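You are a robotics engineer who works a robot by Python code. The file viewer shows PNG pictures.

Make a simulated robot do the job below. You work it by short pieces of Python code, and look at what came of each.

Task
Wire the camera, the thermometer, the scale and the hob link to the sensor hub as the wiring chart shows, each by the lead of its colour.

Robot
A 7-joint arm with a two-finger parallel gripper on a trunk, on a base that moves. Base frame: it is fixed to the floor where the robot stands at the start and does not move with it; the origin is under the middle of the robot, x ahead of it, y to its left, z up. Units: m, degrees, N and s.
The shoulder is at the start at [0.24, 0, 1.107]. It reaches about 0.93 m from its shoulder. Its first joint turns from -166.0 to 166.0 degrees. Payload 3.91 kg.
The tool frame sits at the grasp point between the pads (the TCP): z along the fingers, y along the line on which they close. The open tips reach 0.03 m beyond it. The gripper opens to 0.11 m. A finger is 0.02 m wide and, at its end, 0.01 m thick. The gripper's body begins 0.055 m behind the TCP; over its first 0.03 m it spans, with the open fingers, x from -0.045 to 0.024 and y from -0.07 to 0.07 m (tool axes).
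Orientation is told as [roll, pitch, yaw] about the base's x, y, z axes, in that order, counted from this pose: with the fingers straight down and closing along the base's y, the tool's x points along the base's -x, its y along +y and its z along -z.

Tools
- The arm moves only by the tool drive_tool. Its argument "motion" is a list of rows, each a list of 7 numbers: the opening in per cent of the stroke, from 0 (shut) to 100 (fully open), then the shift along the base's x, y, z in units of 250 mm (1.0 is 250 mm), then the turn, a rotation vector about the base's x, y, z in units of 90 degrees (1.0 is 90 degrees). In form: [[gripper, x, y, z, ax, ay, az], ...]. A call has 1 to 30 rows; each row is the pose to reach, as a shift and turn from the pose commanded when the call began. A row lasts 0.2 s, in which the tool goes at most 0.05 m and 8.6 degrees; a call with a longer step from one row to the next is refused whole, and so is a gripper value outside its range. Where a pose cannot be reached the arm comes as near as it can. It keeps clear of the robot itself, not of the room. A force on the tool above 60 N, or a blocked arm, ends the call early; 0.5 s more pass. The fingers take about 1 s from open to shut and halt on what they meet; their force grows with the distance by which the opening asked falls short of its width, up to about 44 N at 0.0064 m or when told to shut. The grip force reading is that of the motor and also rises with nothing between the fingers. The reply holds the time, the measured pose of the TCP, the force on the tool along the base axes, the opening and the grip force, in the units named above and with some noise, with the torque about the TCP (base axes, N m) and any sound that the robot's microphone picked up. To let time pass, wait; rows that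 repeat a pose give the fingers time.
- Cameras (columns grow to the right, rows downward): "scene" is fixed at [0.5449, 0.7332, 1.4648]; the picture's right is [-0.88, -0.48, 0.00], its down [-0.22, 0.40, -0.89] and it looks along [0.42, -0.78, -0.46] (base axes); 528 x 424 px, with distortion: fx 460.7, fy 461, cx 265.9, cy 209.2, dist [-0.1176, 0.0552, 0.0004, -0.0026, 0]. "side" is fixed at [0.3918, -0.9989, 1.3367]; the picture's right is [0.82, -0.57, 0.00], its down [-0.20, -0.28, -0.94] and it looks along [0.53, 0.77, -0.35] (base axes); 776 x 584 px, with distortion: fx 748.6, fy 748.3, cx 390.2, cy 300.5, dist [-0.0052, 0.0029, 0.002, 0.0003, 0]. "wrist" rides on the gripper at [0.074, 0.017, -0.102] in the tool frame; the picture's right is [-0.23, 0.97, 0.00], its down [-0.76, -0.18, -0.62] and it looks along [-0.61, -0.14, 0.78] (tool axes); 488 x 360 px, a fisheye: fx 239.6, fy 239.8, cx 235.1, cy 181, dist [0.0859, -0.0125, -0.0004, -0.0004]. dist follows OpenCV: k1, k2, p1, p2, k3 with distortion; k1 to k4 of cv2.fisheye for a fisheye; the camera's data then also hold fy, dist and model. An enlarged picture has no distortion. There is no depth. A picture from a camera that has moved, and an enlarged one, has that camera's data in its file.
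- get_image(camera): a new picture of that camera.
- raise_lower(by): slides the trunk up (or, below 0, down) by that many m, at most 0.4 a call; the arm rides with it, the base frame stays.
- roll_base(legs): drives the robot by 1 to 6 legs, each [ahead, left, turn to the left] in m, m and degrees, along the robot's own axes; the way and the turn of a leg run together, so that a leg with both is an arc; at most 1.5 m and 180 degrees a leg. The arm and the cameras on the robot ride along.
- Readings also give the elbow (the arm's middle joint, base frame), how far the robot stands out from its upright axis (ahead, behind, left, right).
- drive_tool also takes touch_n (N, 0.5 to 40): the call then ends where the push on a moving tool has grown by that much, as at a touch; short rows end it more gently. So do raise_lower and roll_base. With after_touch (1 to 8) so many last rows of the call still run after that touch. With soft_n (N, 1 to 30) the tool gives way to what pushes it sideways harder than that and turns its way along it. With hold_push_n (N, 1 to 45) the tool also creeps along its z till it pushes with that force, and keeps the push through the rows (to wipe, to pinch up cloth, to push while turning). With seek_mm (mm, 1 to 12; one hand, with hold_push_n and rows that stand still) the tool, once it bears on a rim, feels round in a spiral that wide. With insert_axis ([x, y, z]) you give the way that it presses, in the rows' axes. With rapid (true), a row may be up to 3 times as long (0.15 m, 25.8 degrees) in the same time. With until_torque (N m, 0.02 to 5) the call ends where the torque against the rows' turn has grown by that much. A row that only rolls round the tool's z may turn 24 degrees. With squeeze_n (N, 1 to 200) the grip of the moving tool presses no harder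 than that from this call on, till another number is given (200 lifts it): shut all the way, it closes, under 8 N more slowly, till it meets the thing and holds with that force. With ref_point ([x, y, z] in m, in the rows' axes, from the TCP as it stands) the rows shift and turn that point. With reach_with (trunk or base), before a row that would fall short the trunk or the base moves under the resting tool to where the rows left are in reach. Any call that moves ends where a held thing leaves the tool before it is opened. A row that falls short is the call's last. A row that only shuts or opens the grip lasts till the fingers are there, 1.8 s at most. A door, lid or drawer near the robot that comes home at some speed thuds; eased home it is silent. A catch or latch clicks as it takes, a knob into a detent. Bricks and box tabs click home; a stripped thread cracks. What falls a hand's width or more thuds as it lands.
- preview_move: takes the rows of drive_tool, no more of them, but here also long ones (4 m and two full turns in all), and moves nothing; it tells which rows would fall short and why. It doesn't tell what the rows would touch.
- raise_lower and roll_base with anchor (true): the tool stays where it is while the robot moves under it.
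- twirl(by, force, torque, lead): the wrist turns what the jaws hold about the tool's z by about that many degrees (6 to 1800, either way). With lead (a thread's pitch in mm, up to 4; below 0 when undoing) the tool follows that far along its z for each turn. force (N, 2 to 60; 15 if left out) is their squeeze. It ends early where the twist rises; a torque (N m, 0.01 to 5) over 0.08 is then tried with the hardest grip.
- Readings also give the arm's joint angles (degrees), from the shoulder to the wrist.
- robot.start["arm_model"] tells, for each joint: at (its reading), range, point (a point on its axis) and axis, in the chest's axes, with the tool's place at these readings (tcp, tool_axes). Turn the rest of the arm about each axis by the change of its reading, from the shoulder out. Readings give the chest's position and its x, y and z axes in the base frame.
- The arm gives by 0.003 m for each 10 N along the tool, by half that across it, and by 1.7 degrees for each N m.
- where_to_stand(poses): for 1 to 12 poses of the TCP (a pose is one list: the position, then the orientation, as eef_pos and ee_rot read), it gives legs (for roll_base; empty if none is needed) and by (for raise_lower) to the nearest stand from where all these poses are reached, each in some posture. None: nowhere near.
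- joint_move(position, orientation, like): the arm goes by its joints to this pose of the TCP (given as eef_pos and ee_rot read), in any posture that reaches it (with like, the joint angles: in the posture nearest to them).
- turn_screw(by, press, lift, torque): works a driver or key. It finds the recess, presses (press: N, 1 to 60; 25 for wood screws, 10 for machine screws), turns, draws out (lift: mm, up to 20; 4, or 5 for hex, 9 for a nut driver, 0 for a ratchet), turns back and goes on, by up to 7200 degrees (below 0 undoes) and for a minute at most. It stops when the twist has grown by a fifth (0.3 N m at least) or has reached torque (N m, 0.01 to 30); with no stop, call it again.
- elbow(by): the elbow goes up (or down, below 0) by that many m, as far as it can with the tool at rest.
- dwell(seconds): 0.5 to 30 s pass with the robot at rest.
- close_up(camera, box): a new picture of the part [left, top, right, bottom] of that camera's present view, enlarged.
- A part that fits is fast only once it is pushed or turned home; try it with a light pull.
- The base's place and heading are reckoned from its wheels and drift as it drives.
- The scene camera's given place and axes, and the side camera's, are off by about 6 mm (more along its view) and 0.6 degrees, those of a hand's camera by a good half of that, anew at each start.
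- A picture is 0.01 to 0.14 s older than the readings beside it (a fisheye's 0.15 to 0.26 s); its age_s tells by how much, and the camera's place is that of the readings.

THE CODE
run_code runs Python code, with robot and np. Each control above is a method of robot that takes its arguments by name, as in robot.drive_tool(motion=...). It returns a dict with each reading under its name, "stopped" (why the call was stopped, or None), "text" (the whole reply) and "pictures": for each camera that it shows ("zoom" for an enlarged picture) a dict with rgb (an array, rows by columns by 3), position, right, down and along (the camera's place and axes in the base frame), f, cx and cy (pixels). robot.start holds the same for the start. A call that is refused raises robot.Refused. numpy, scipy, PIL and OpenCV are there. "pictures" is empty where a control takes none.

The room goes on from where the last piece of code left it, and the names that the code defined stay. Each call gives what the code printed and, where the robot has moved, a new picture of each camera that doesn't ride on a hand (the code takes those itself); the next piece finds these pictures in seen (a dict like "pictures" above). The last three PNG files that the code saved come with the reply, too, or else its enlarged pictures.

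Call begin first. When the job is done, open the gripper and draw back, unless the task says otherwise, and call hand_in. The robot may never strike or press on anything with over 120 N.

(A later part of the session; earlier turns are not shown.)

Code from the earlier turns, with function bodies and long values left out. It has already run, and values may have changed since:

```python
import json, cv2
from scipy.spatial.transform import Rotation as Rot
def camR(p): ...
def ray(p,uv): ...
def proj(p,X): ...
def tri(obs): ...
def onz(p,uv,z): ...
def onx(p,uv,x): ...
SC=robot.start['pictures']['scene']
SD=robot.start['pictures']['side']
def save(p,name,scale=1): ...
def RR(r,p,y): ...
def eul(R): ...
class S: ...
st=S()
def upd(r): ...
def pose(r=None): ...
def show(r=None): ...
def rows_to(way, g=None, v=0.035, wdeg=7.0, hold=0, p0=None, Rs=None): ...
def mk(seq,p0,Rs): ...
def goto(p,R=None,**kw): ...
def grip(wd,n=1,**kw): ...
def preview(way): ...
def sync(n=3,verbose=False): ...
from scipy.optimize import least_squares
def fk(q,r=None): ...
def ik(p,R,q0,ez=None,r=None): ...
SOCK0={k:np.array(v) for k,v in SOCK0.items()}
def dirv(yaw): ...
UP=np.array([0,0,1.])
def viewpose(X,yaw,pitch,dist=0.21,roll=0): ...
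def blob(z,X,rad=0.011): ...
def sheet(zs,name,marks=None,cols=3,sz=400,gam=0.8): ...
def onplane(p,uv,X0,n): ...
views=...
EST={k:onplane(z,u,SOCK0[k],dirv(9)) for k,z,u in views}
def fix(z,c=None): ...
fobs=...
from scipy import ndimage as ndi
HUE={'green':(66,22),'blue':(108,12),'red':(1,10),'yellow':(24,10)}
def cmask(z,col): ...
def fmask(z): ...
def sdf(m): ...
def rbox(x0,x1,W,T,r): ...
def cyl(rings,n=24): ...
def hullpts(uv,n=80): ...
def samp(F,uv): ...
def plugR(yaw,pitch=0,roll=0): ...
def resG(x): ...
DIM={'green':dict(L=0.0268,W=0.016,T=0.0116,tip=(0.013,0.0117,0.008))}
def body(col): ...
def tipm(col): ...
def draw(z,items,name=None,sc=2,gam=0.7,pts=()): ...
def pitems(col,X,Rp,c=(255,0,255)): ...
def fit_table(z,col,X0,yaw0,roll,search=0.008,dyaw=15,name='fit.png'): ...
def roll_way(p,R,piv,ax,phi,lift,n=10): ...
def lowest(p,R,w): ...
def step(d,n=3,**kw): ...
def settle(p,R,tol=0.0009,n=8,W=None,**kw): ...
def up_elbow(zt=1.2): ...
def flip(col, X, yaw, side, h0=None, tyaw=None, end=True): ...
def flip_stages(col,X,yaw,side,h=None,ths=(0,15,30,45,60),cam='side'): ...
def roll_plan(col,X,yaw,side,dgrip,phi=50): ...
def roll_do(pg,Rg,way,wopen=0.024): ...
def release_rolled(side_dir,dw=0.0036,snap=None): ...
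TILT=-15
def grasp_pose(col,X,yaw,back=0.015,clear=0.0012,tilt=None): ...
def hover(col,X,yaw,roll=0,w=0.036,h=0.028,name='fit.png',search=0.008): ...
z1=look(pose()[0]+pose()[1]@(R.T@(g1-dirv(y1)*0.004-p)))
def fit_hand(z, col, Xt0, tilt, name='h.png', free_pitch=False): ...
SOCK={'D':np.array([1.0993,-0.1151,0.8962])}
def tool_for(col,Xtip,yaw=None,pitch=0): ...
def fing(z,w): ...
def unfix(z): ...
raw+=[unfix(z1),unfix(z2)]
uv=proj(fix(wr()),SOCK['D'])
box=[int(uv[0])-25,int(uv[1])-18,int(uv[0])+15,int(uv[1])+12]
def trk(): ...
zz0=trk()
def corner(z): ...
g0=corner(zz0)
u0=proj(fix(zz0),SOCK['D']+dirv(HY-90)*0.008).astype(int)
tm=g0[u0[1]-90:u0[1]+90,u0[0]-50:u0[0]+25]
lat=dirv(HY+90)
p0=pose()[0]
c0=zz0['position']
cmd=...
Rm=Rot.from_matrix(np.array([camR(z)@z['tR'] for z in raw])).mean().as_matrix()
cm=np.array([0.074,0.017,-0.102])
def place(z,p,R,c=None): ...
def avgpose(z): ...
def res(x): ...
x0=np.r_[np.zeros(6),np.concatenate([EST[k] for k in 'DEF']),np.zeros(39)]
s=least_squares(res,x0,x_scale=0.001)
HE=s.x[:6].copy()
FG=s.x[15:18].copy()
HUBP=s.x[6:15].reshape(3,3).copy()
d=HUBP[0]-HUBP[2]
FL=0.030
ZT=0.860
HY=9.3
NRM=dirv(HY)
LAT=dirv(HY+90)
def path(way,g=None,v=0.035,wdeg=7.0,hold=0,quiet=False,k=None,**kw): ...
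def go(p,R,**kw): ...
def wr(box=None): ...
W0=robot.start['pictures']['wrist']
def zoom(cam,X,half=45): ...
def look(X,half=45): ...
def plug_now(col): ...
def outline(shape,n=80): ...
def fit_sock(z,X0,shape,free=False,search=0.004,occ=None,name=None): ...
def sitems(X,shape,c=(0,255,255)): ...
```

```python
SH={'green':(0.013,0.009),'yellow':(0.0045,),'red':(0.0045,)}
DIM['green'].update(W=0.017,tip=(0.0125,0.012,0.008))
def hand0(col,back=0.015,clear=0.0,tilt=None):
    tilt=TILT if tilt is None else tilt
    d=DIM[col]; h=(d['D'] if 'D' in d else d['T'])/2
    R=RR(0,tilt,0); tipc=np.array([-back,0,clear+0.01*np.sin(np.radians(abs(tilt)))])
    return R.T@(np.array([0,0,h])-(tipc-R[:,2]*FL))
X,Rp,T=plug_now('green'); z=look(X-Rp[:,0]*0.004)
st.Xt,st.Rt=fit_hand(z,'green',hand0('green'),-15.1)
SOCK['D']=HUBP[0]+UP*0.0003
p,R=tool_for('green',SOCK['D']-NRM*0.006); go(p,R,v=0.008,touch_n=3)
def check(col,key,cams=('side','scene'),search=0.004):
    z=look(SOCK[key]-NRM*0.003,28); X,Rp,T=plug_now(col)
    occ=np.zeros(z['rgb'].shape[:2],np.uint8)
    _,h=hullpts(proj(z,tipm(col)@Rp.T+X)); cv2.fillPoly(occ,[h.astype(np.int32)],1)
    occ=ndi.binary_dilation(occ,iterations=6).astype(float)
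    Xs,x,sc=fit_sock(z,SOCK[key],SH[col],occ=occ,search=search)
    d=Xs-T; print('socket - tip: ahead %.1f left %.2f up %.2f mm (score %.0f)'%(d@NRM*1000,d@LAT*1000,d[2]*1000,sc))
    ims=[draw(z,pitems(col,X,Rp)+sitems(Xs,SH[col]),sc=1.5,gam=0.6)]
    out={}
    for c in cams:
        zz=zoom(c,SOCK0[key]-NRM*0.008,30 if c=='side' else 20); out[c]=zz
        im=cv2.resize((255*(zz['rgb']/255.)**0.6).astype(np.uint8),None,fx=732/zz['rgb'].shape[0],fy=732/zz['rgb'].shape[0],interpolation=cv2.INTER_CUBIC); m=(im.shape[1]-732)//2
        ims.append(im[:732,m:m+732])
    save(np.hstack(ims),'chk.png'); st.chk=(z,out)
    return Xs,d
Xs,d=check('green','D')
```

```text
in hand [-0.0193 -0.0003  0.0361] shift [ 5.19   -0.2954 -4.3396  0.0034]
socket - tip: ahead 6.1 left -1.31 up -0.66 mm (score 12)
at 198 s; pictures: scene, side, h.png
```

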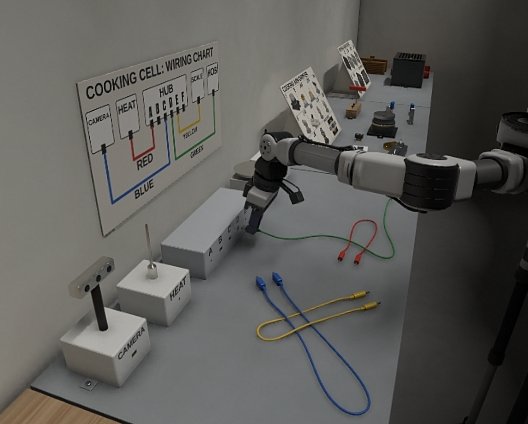

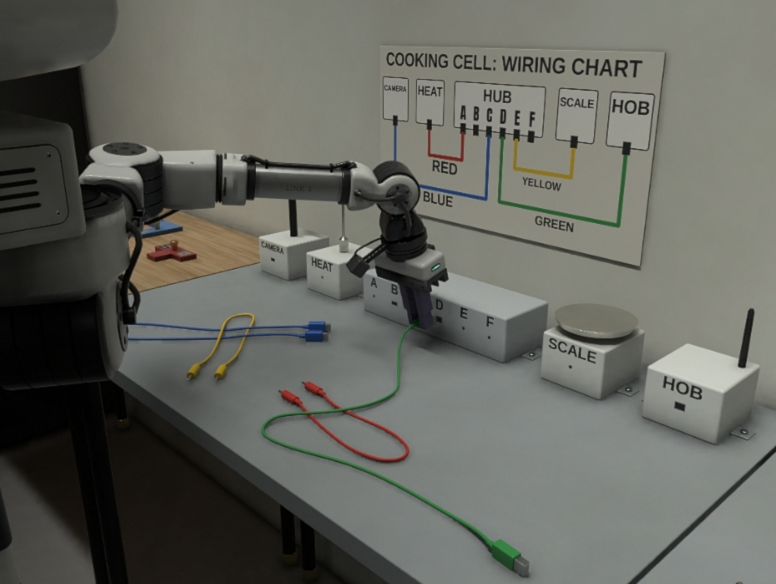

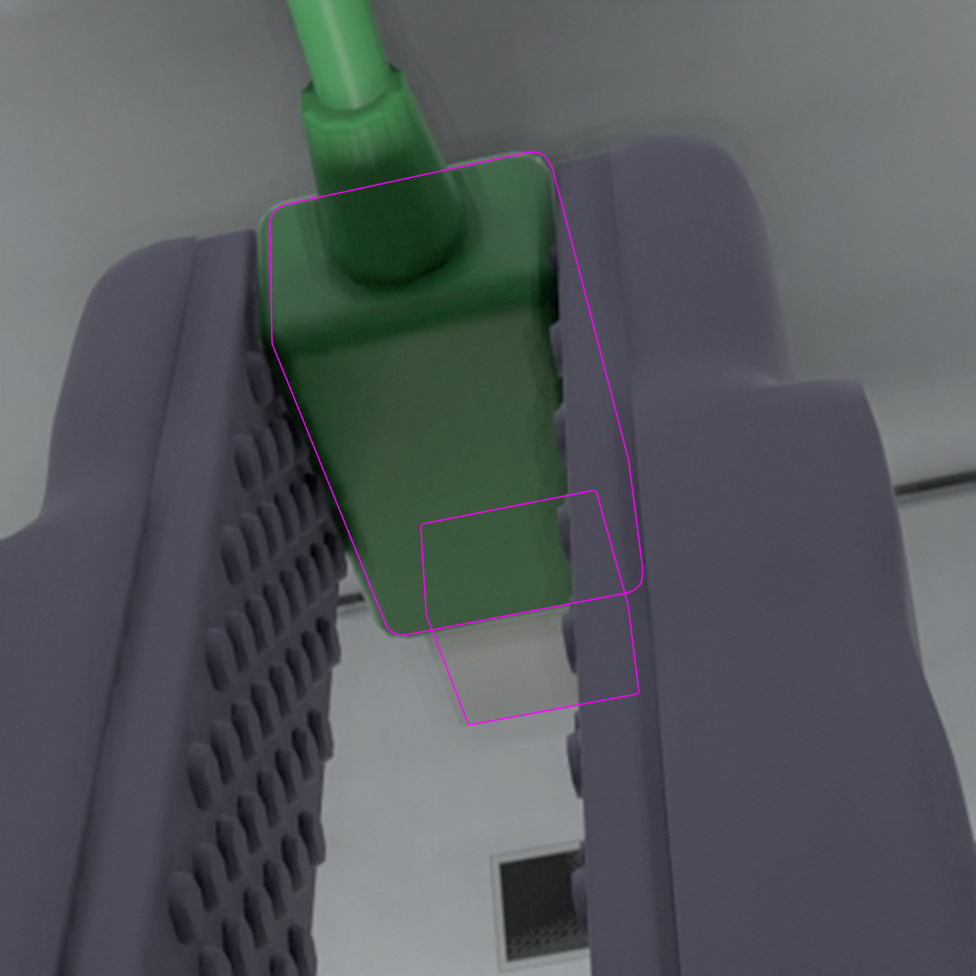

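```python
def cmask(z,col):
    hsv=cv2.cvtColor(cv2.GaussianBlur(np.ascontiguousarray(z['rgb']),(0,0),0.6),cv2.COLOR_RGB2HSV).astype(float)
    h0,dh=HUE[col]; d=np.abs((hsv[...,0]-h0+90)%180-90)
    return (d<dh)&(hsv[...,1]>{'green':65,'blue':95,'red':80,'yellow':90}[col])&(hsv[...,2]>10)
def fit_hand(z,col,Xt0,tilt,name='h.png',fy=False):
    F=sdf(cmask(z,col)); fm=ndi.binary_dilation(fmask(z),iterations=3).astype(float); B=body(col)
    p,R=z['tp'],z['tR']; A=RR(0,tilt,0).T
    def mod(x): return Xt0+A[:,0]*x[0]+(A[:,1]*x[1] if fy else 0)
    def f(x,wt=None):
        u,_=hullpts(proj(z,(B@A.T+mod(x))@R.T+p),120)
        return u if wt is None else samp(F,u)*wt
    x=np.zeros(2)
    for fs in (6,2,1,1):
        wt=1-samp(fm,f(x)); s=least_squares(f,x,args=(wt,),x_scale=0.001,loss='cauchy',f_scale=fs); x=s.x
    X=mod(x); print('in hand',X,'shift',x*1000)
    if name: draw(z,pitems(col,p+R@X,R@A),name,sc=1.6)
    return X,A
def check(col,key,cams=('side','scene'),search=0.004):
    z=look(SOCK[key]-NRM*0.003,28); X,Rp,T=plug_now(col)
    occ=np.zeros(z['rgb'].shape[:2],np.uint8)
    _,h=hullpts(proj(z,tipm(col)@Rp.T+X)); cv2.fillPoly(occ,[h.astype(np.int32)],1)
    occ=ndi.binary_dilation(occ,iterations=6).astype(float)
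    Xs,x,sc=fit_sock(z,SOCK[key],SH[col],occ=occ,search=search)
    d=Xs-T; print('socket - tip: ahead %.1f left %.2f up %.2f mm (score %.0f)'%(d@NRM*1000,d@LAT*1000,d[2]*1000,sc))
    draw(z,pitems(col,X,Rp)+sitems(Xs,SH[col]),'chk.png',sc=1.6,gam=0.6)
    out={};ims=[]
    for c in cams:
        zz=zoom(c,SOCK0[key]-NRM*0.008,30 if c=='side' else 20); out[c]=zz
        im=cv2.resize((255*(zz['rgb']/255.)**0.6).astype(np.uint8),None,fx=700/zz['rgb'].shape[0],fy=700/zz['rgb'].shape[0],interpolation=cv2.INTER_CUBIC); m=(im.shape[1]-700)//2
        ims.append(im[:700,m:m+700])
    if ims: save(np.hstack(ims),'chk2.png')
    st.chk=(z,out)
    return Xs,d
st.Xt,st.Rt=fit_hand(z,'green',hand0('green'),-15.1)
p,R=tool_for('green',SOCK['D']-NRM*0.005); go(p,R,v=0.004,touch_n=3)
Xs,d=check('green','D')
```

```text
in hand [-0.0168  0.      0.031 ] shift [1.428 0.   ]
socket - tip: ahead 5.2 left -2.06 up -0.26 mm (score 12)
at 199 s; pictures: scene, side, h.png, chk.png, chk2.png
```

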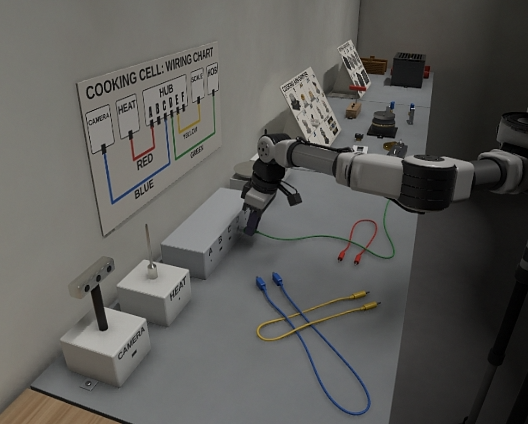

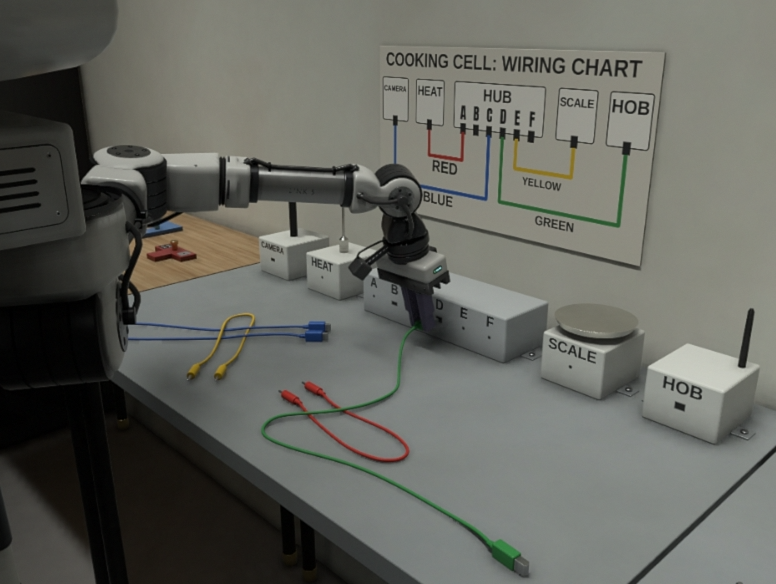

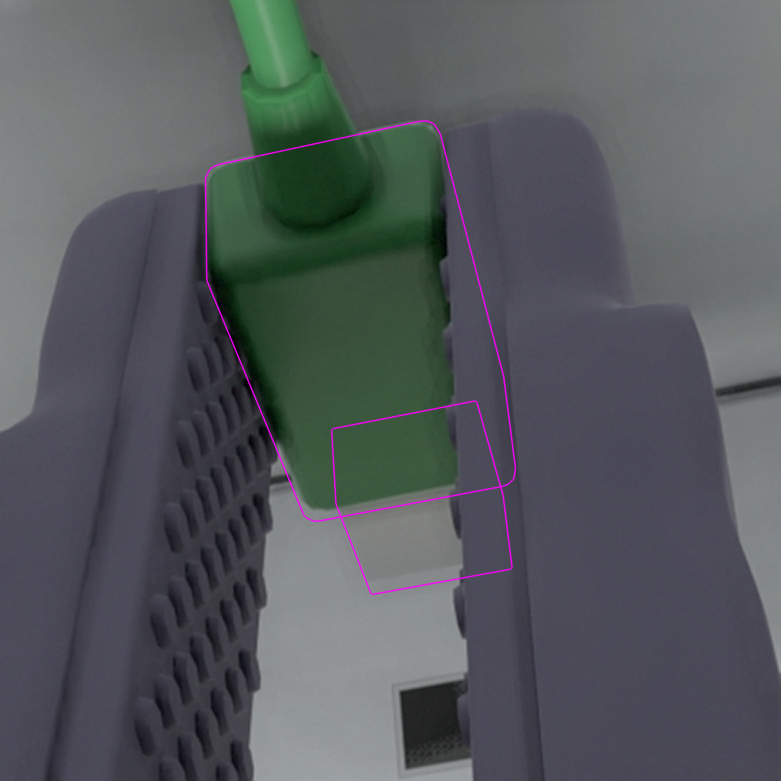

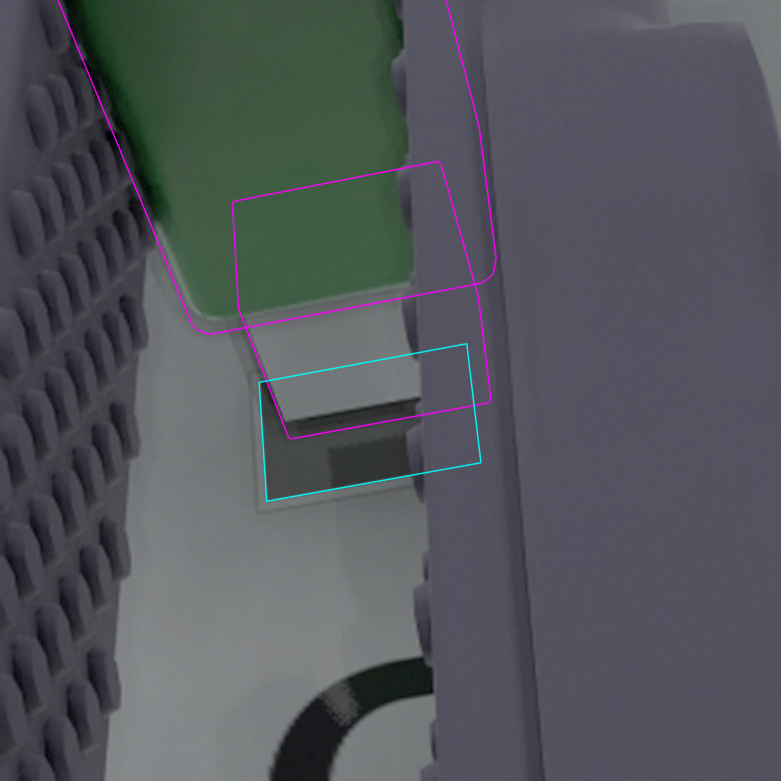

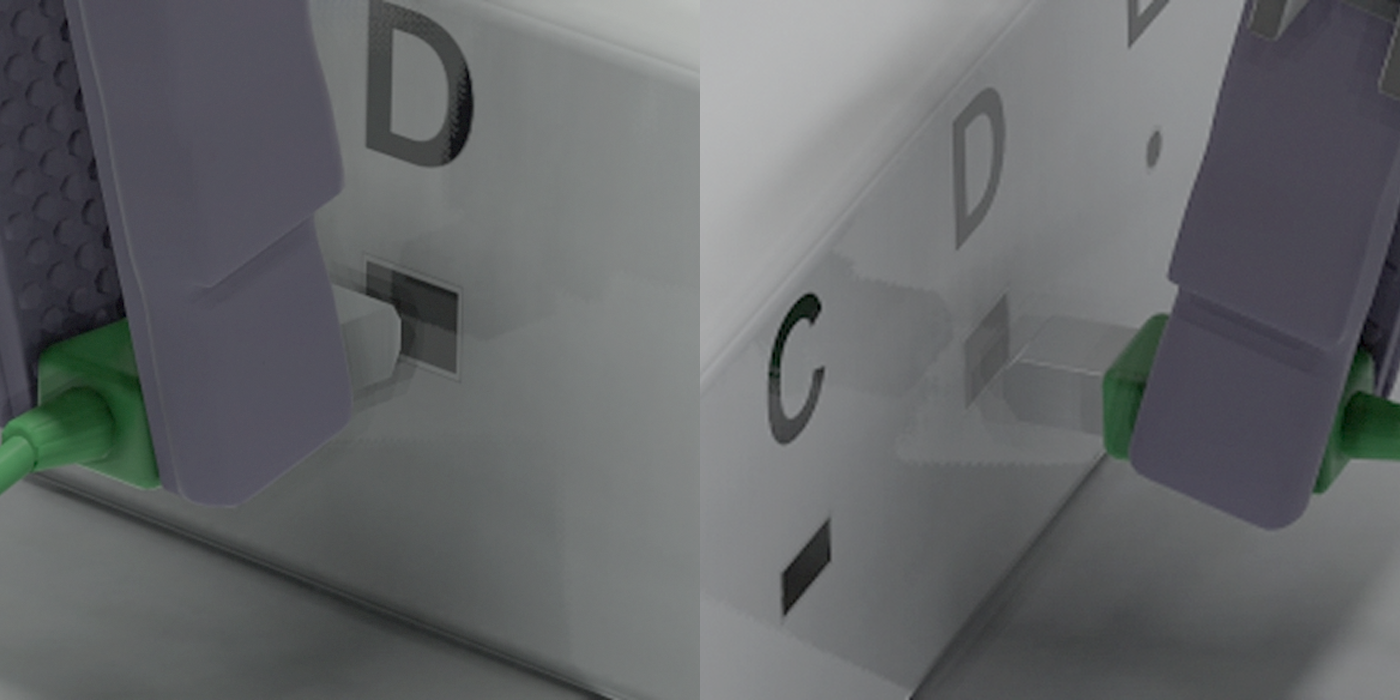

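```python
ANCH={}
def tipm(col):
    d=DIM[col]; t=d['tip']
    if 'D' in d: return cyl([(0,t[1]/2),(t[0]-0.0015,t[1]/2),(t[0],t[1]/6)])
    c=d.get('ch',0.002)
    return np.array([[x,sy*t[1]/2,sz*hh] for x,hh in((0,t[2]/2),(t[0]-c,t[2]/2),(t[0],t[2]/2-c)) for sy in(-1,1) for sz in(-1,1)])
def occ_of(z,P,it=6):
    occ=np.zeros(z['rgb'].shape[:2],np.uint8)
    _,h=hullpts(proj(z,P)); cv2.fillPoly(occ,[h.astype(np.int32)],1)
    return ndi.binary_dilation(occ,iterations=it).astype(float)
def anchor(key,col,cams=('side','scene')):
    for c in cams:
        zz=zoom(c,SOCK0[key],30 if c=='side' else 20)
        X,x,sc=fit_sock(zz,SOCK0[key],SH[col],search=0.005); print(key,c,x*1000,round(sc,1))
        ANCH[key,c]=X
def check(col,key,cams=('side','scene'),search=0.004,fit=True):
    z=look(SOCK[key]-NRM*0.003,28); X,Rp,T=plug_now(col)
    Xs,sc=SOCK[key],0
    if fit: Xs,x,sc=fit_sock(z,SOCK[key],SH[col],occ=occ_of(z,tipm(col)@Rp.T+X),search=search)
    d=Xs-T; print('socket - tip: ahead %.1f left %.2f up %.2f mm (score %.0f)'%(d@NRM*1000,d@LAT*1000,d[2]*1000,sc))
    draw(z,pitems(col,X,Rp)+sitems(Xs,SH[col]),'chk.png',sc=1.6,gam=0.6)
    out={};ims=[]
    for c in cams:
        zz=zoom(c,SOCK0[key]-NRM*0.008,30 if c=='side' else 20); out[c]=zz
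        A=ANCH.get((key,c)); it=[] if A is None else pitems(col,X-Xs+A,Rp)+sitems(A,SH[col])
        im=draw(zz,it,sc=700/zz['rgb'].shape[0],gam=0.6); m=(im.shape[1]-700)//2
        ims.append(im[:700,m:m+700])
    if ims: save(np.hstack(ims),'chk2.png')
    st.chk=(z,out)
    return Xs,d
for c in('side','scene'):
    X,x,sc=fit_sock(st.chk[1][c],SOCK0['D'],SH['green'],search=0.004); print(c,x*1000,sc); ANCH['D',c]=X
DIM['green'].update(L=0.0275,W=0.0165,T=0.0117,tip=(0.0125,0.012,0.008))
st.Xt=hand0('green',back=0.0157)
SOCK['D']=Xs
go(st.cp+LAT*(d@LAT),st.cR,k=0)
Xs,d=check('green','D')
```

```text
side [-0.7732  1.1939] 14.9297456741333
scene [-2.2475 -1.9963] 3.876424503326416
socket - tip: ahead 5.9 left -0.46 up -0.34 mm (score 10)
at 201 s; pictures: scene, side, chk.png, chk2.png
```

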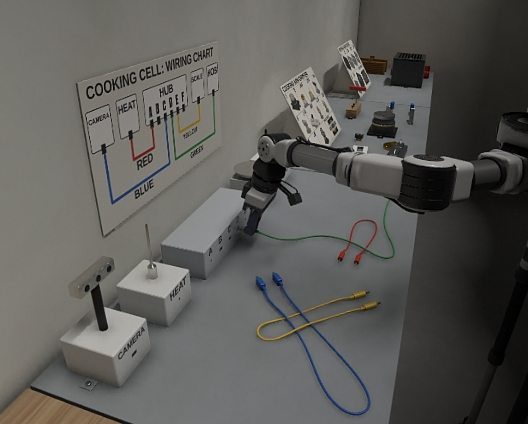

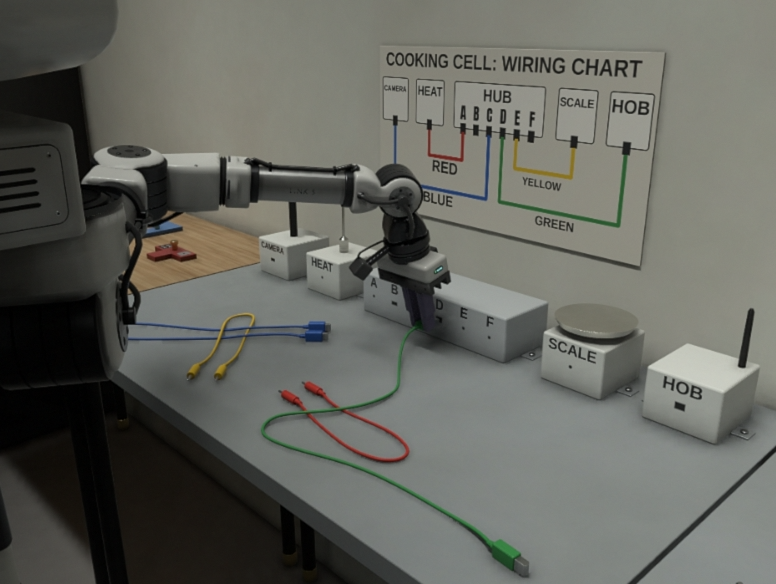

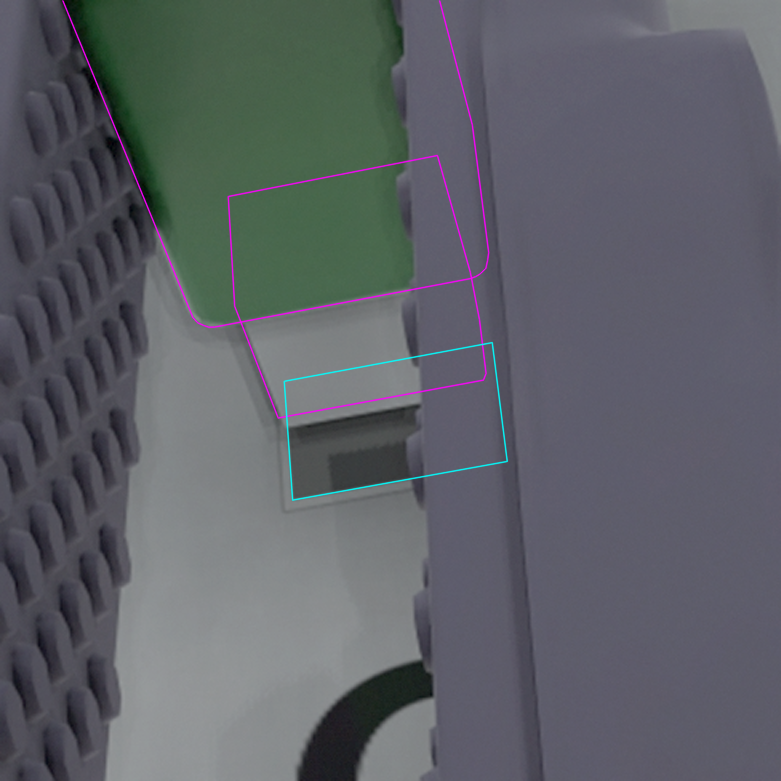

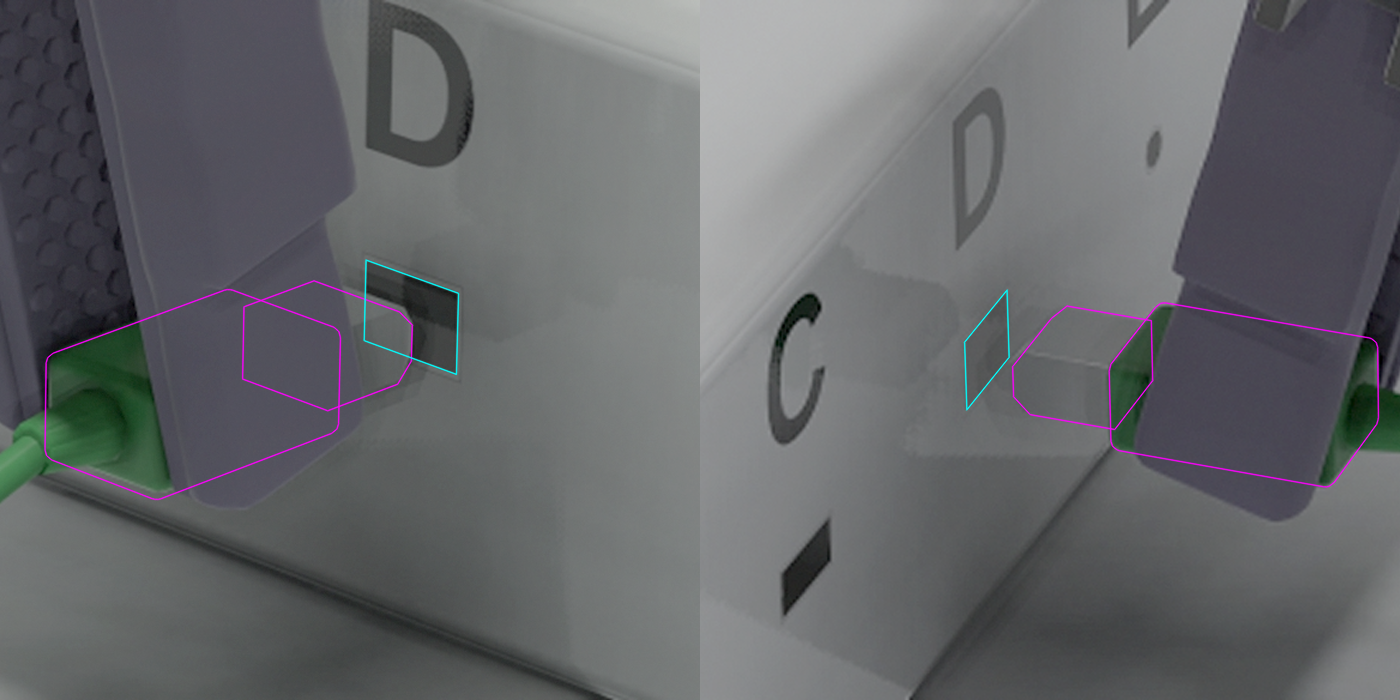

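```python
DIM['green'].update(tip=(0.0133,0.012,0.008))
SOCK['D']=Xs
def depth(col,key,meas=False):
    X,Rp,T=plug_now(col)
    if meas: T=T+pose()[0]-st.cp
    return round(float((T-SOCK[key])@NRM*1000),1)
def force(sec=0.6):
    r=upd(robot.dwell(seconds=sec)); F=np.array(r.get('mean force',r['force']))
    return np.round([F@NRM,F@LAT,F[2]],1)
go(st.cp+LAT*(d@LAT)+UP*d[2]+NRM*0.002,st.cR,k=0)
r=path([(st.cp+NRM*0.018,st.cR)],v=0.001,touch_n=5,k=0)
print('depth',depth('green','D'),depth('green','D',True),force())
_=check('green','D',fit=False)
```

```text
t 204.7 pos [1.0703, -0.1224, 0.922] rot [0.2, -14.8, 9.4] F [0.6, 0.9, 0.5] M [-0.03, -0.02, 0.04] w 0.0157 gf 43.9 
   q [-57.2, 97.4, 95.5, 88.0, -89.7, -72.2, -31.6] elb [0.6705, -0.0382, 1.1474] stop stopped in row 14: the force on the tool changed by as much as was asked; the commanded pose now lies on the row's line, as far along as the tool got
   >> joints allow a turn about the tool's z of: [200.0, -140.0]
   >> stopped in row 14: the force on the tool changed by as much as was asked; the commanded pose now lies on the row's line, as far along as the tool got
depth 7.8 7.8 [1.7 0.3 0.2]
socket - tip: ahead -7.8 left -0.00 up 0.00 mm (score 0)
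at 206 s; pictures: scene, side, chk.png, chk2.png
```

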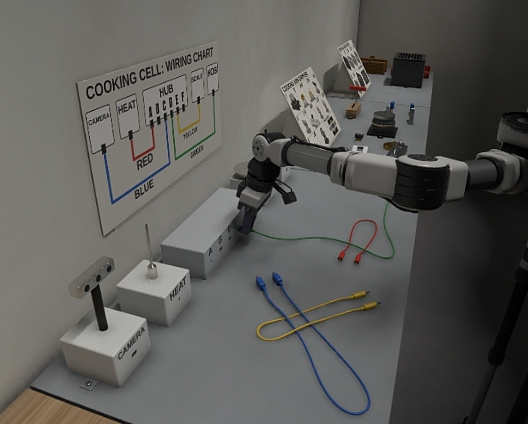

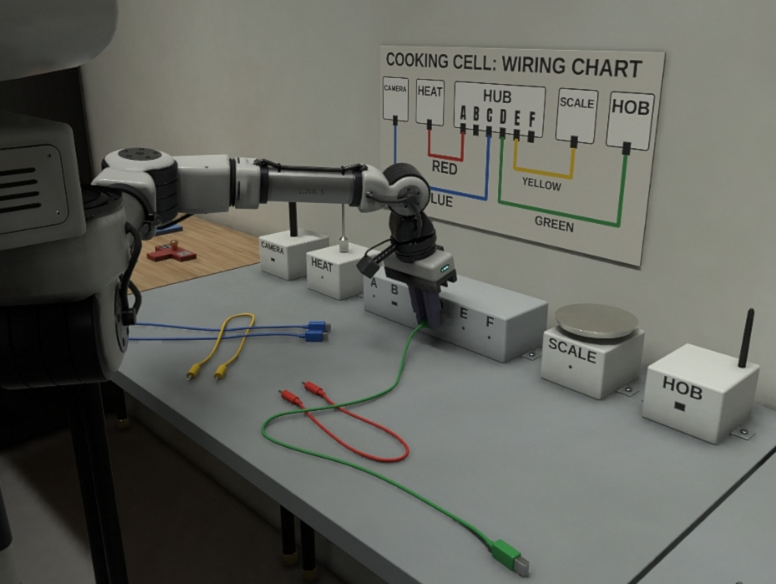

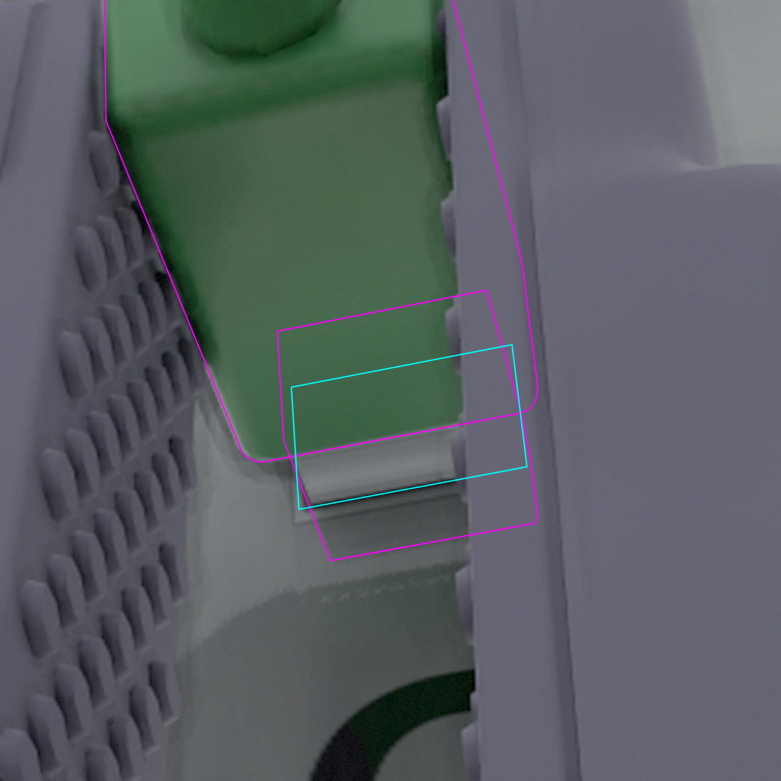

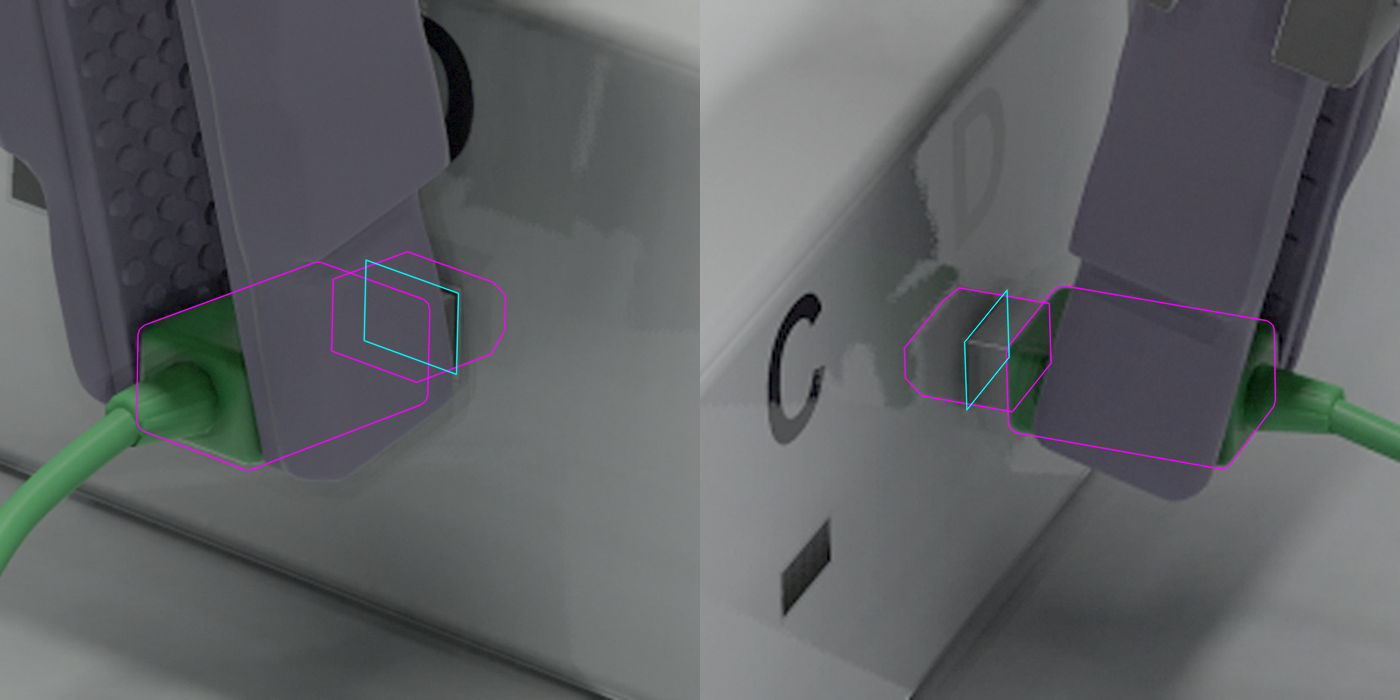

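```python
def sounds(r): return [l for l in r['text'].split('\n') if not any(l.startswith(k) for k in ['time','eef_pos','ee_rot','force:','moment','width','gripper_force','joint','elbow','trunk travel','robot x','stands out','chest','mean force'])]
def push(col,key,fmax=22,dmax=18,stp=0.001):
    while depth(col,key)<dmax:
        r=path([(st.cp+NRM*stp,st.cR)],hold=3,quiet=True,k=0)
        F=np.array(r.get('mean force',r['force'])); Ff=np.round([F@NRM,F@LAT,F[2]],1)
        print('depth',depth(col,key),depth(col,key,True),'F',Ff,'M',r['moment'],sounds(r))
        if r['stopped'] or np.linalg.norm(F)>fmax: break
push('green','D')
_=check('green','D',fit=False)
```

```text
depth 8.8 7.9 F [-2.7  1.1  1. ] M [0.03, 0.06, 0.03] []
depth 9.8 8.0 F [-5.5  0.1  1. ] M [0.01, 0.09, 0.05] []
depth 10.8 8.0 F [-5.4  0.6  0.8] M [0.0, 0.15, 0.02] []
depth 11.8 8.5 F [-8.2  1.2 -0.7] M [-0.03, 0.26, 0.03] []
depth 12.8 9.1 F [-10.2   0.5  -1. ] M [-0.05, 0.29, 0.03] []
depth 13.8 9.5 F [-11.3   0.2   0.4] M [0.0, 0.27, 0.0] []
depth 14.8 12.1 F [-9.   0.2  0. ] M [-0.06, 0.22, 0.02] []
depth 15.8 11.3 F [-9.2 -0.6  0.4] M [-0.02, 0.19, -0.01] ['heard: snap']
depth 16.8 13.3 F [-8.5  0.8  0.6] M [-0.04, 0.22, 0.03] []
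depth 17.8 13.5 F [-11.   -0.6   0.5] M [-0.05, 0.25, -0.02] []
depth 18.8 13.5 F [-13.7  -1.3   0.8] M [-0.04, 0.27, -0.03] []
socket - tip: ahead -18.8 left -0.00 up 0.00 mm (score 0)
at 216 s; pictures: scene, side, chk.png, chk2.png
```

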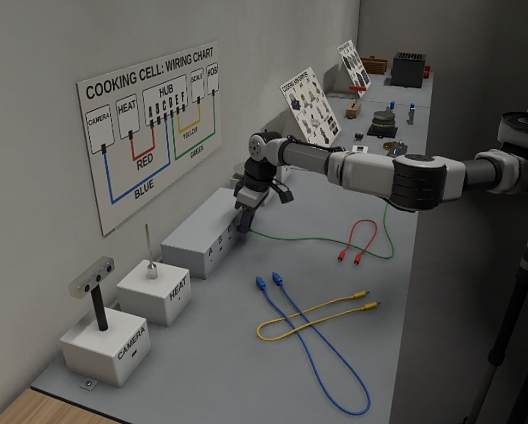

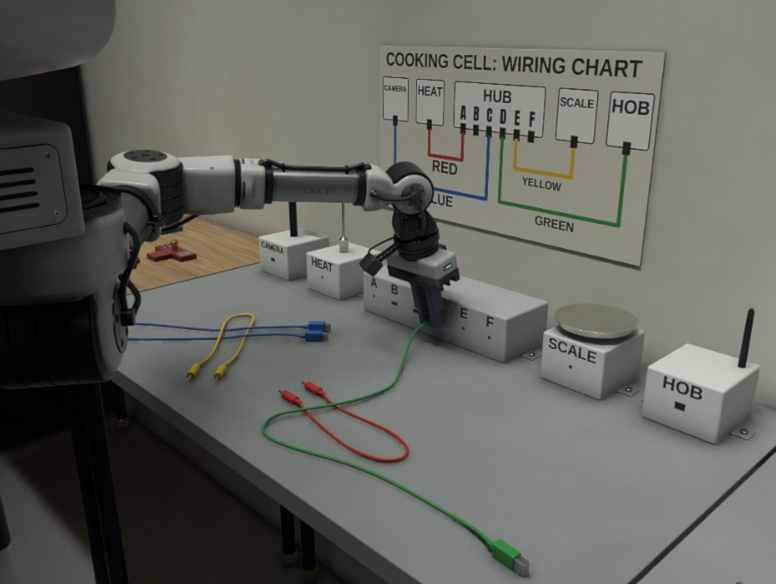

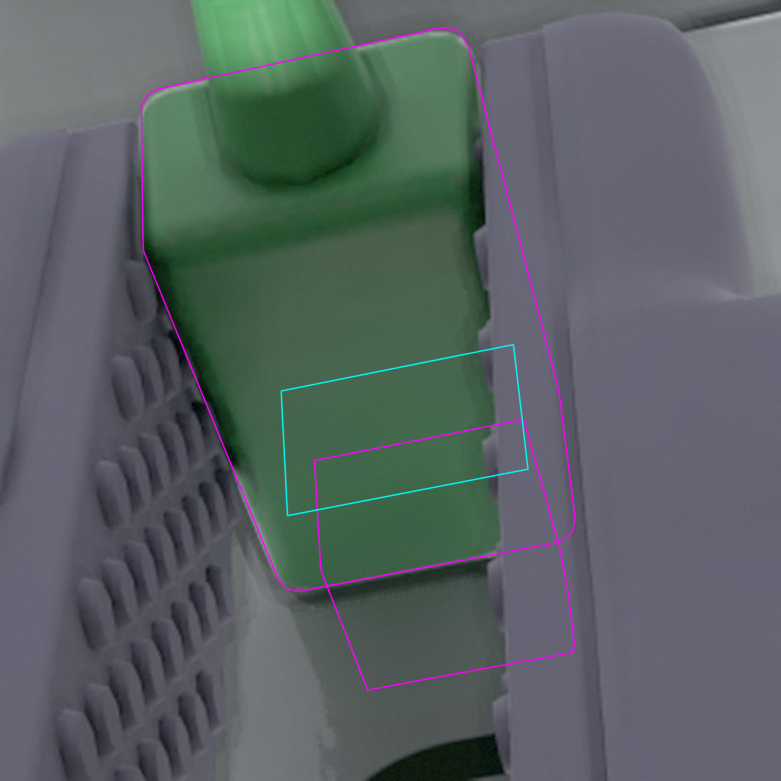

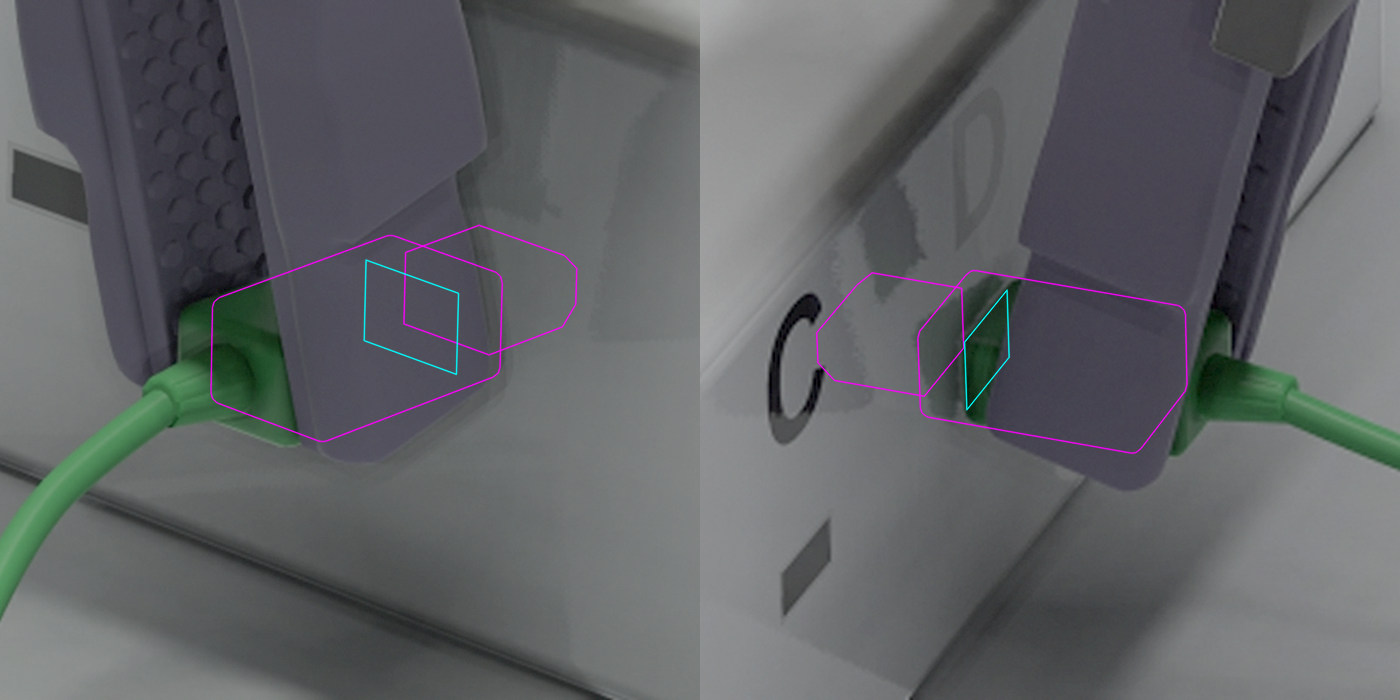

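```python
def relax_and_test(col,key,pull=3.0):
    for i in range(4):
        F=force()
        if abs(F[0])<1.2: break
        path([(st.cp+NRM*float(np.clip(F[0]*0.00035,-0.005,0.005)),st.cR)],hold=2,quiet=True,k=0)
    d0=depth(col,key); print('relaxed',d0,depth(col,key,True),F)
    for i in range(4):
        r=path([(st.cp-NRM*0.0006,st.cR)],hold=3,quiet=True,k=0); F=force()
        print('pull',depth(col,key),depth(col,key,True),F,sounds(r))
        if F[0]>pull: break
    r=path([(st.cp+NRM*((d0-depth(col,key))/1000+0.0025),st.cR)],v=0.002,hold=3,quiet=True,k=0); print('reseat',depth(col,key,True),force(),sounds(r))
    r=path([(st.cp-NRM*0.002,st.cR)],v=0.002,hold=2,quiet=True,k=0); print('ease',depth(col,key,True),force())
def letgo(col,extra=0.010):
    w=st.last['width']
    r=path([(st.cp,st.cR)],g=(w+extra)/0.11*100,hold=4,quiet=True,k=0); print('open',r['width'],sounds(r))
    r=path([(st.cp-st.cR[:,2]*0.02,st.cR),(st.cp-st.cR[:,2]*0.05-NRM*0.015,st.cR)],v=0.008,hold=1,quiet=True,touch_n=4); print(r['stopped'],sounds(r))
relax_and_test('green','D')
letgo('green')
upd(robot.dwell(seconds=1))
save(zoom('scene',SOCK0['D']-NRM*0.015,25),'a.png',1.6); save(zoom('side',SOCK0['D']-NRM*0.015,45),'b.png')
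```

```text
relaxed 14.0 13.1 [ 0.1 -0.5 -0.6]
pull 13.4 13.1 [ 0.3 -0.6 -0.4] []
pull 12.8 13.1 [ 2.3  0.8 -0.2] []
pull 12.2 13.1 [ 5.5  1.3 -2.2] []
reseat 13.4 [-6.6  0.5  0.3] []
ease 13.3 [-2.7 -0.7 -0.2]
open 0.0257 []
None []
at 231 s; pictures: scene, side, a.png, b.png
```

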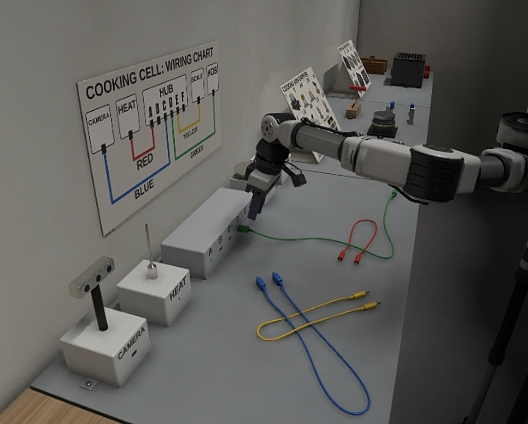

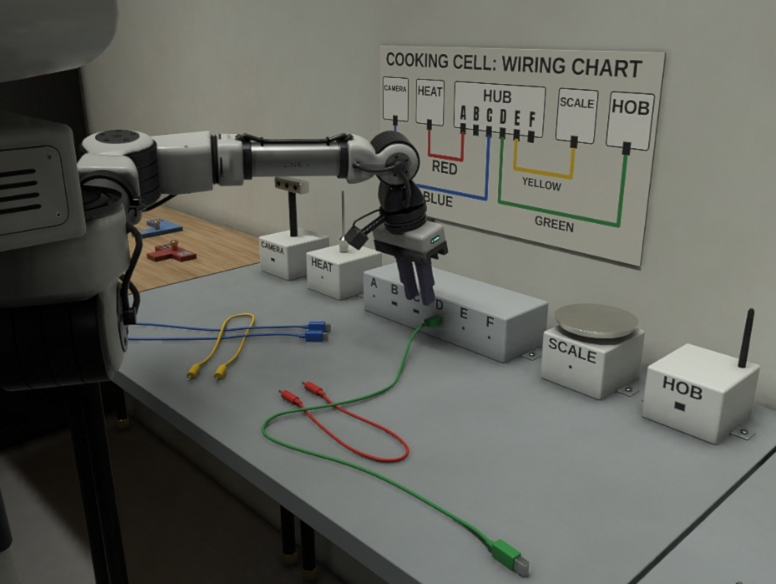

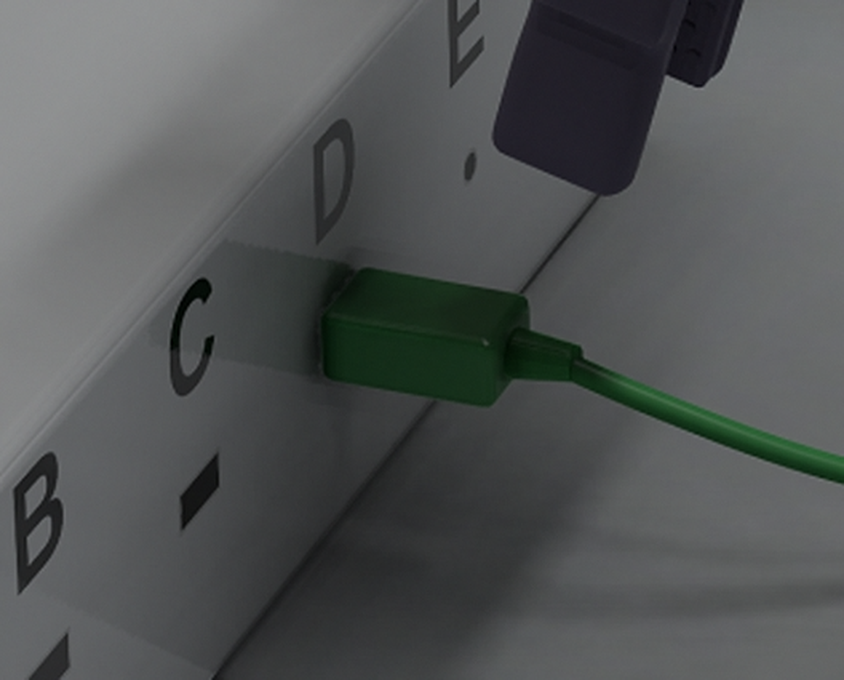

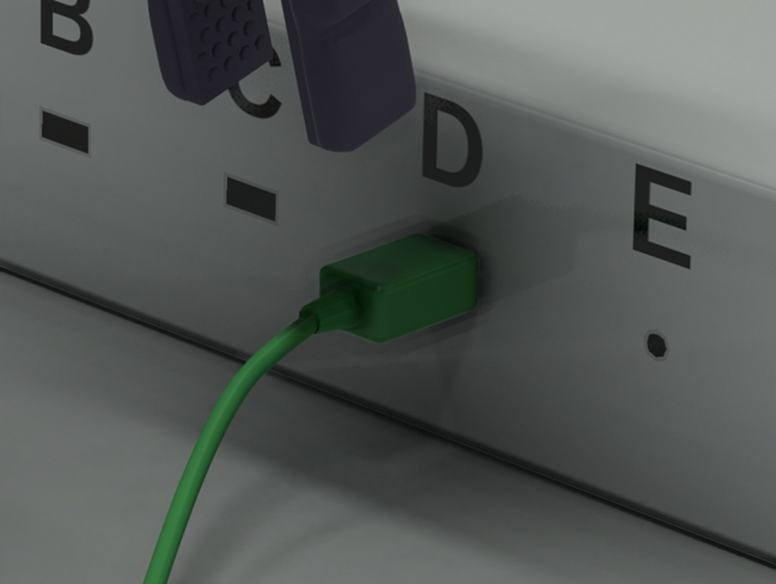

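```python
OFF=SOCK['D']-SOCK0['D']; print(OFF)
def survey(key,col,X0,vs=((HY,-30,0.25),(HY,-5,0.23)),wide=0.09):
    obs=[];zs=[];big=[]
    for yaw,pitch,dist in vs:
        p,R=viewpose(X0,yaw,pitch,dist)
        path([(p,R)],g=wide/0.11*100,hold=2,quiet=True)
        z=look(X0,30); X,x,sc=fit_sock(z,X0,SH[col],search=0.008); X0=X
        obs.append((z,proj(z,X))); zs.append(draw(z,sitems(X,SH[col]),sc=1))
        big.append(zoom('wrist',X0-UP*0.015,80))
    X,e=tri(obs); print(key,X,'miss',e*1000,'at z=.897:',[onz(z,u,0.897) for z,u in obs])
    return X,zs,big
def face_yaw(z,X,half=0.04):
    g=cv2.GaussianBlur(z['rgb'].astype(np.float32).mean(2),(0,0),0.8); fm=ndi.binary_dilation(fmask(z),iterations=4)
    P=[]
    for s in np.linspace(-half,half,21):
        t=np.linspace(-0.012,0.012,241); Q=np.array([X[0],X[1],ZT+0.0005])+s*LAT+t[:,None]*NRM
        uv=proj(z,Q)
        if (uv<0).any() or (uv>487).any() or samp(fm.astype(float),uv).max()>0: continue
        P.append([s,t[np.argmin(samp(g,uv))]])
    P=np.array(P); s=least_squares(lambda c:P[:,1]-c[0]-c[1]*P[:,0],[np.median(P[:,1]),0],loss='cauchy',f_scale=0.0002)
    print('  foot line: n',len(P),'offset mm',round(s.x[0]*1000,2),'yaw',round(HY-np.degrees(np.arctan(s.x[1])),2),'mad',round(np.median(np.abs(s.fun))*1000,2))
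    return HY-np.degrees(np.arctan(s.x[1]))
path([(st.cp+UP*0.02-NRM*0.04,st.cR)],quiet=True)
out=[];BIG=[]
for key,col in (('F','yellow'),('scale','yellow'),('hob','green')):
    X0=SOCK0[key]+OFF; X0[2]=0.897
    SOCK[key],zs,big=survey(key,col,X0); out.append(np.vstack(zs)); BIG+=big
    for b in big: face_yaw(b,SOCK[key]+(LAT*0.02 if key=='F' else 0))
save(np.hstack(out),'s.png'); show()
```

```text
[0.0112 0.0029 0.0045]
F [ 1.1159 -0.2202  0.8955] miss [0.2876 0.2876] at z=.897: [array([ 1.1134, -0.22  ,  0.897 ]), array([ 1.115 , -0.2204,  0.897 ])]
  foot line: n 21 offset mm 1.3 yaw 9.09 mad 0.13
  foot line: n 21 offset mm 0.89 yaw 8.97 mad 0.14
scale [ 1.1373 -0.3634  0.8971] miss [0.5952 0.5952] at z=.897: [array([ 1.1375, -0.364 ,  0.897 ]), array([ 1.1373, -0.3628,  0.897 ])]
  foot line: n 21 offset mm 3.56 yaw 9.06 mad 0.11
  foot line: n 21 offset mm 1.83 yaw 9.72 mad 0.12
hob [ 1.1656 -0.5203  0.8946] miss [0.2924 0.2924] at z=.897: [array([ 1.1613, -0.5201,  0.897 ]), array([ 1.1639, -0.5205,  0.897 ])]
  foot line: n 21 offset mm -0.49 yaw 8.83 mad 0.11
  foot line: n 21 offset mm -0.06 yaw 9.49 mad 0.09
t 243.2 pos [1.1092, -0.5187, 0.9932] rot [0.0, -5.1, 9.4] F [0.3, 0.5, 0.4] M [0.03, 0.02, 0.02] w 0.09 gf 0.0 
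   q [-10.5, 103.4, 94.3, 71.0, -99.6, -87.8, -60.0] elb [0.8395, -0.2672, 1.1859] stop None
   >> mean force: [-0.26, -0.38, 0.48]
at 243 s; pictures: scene, side, s.png
```

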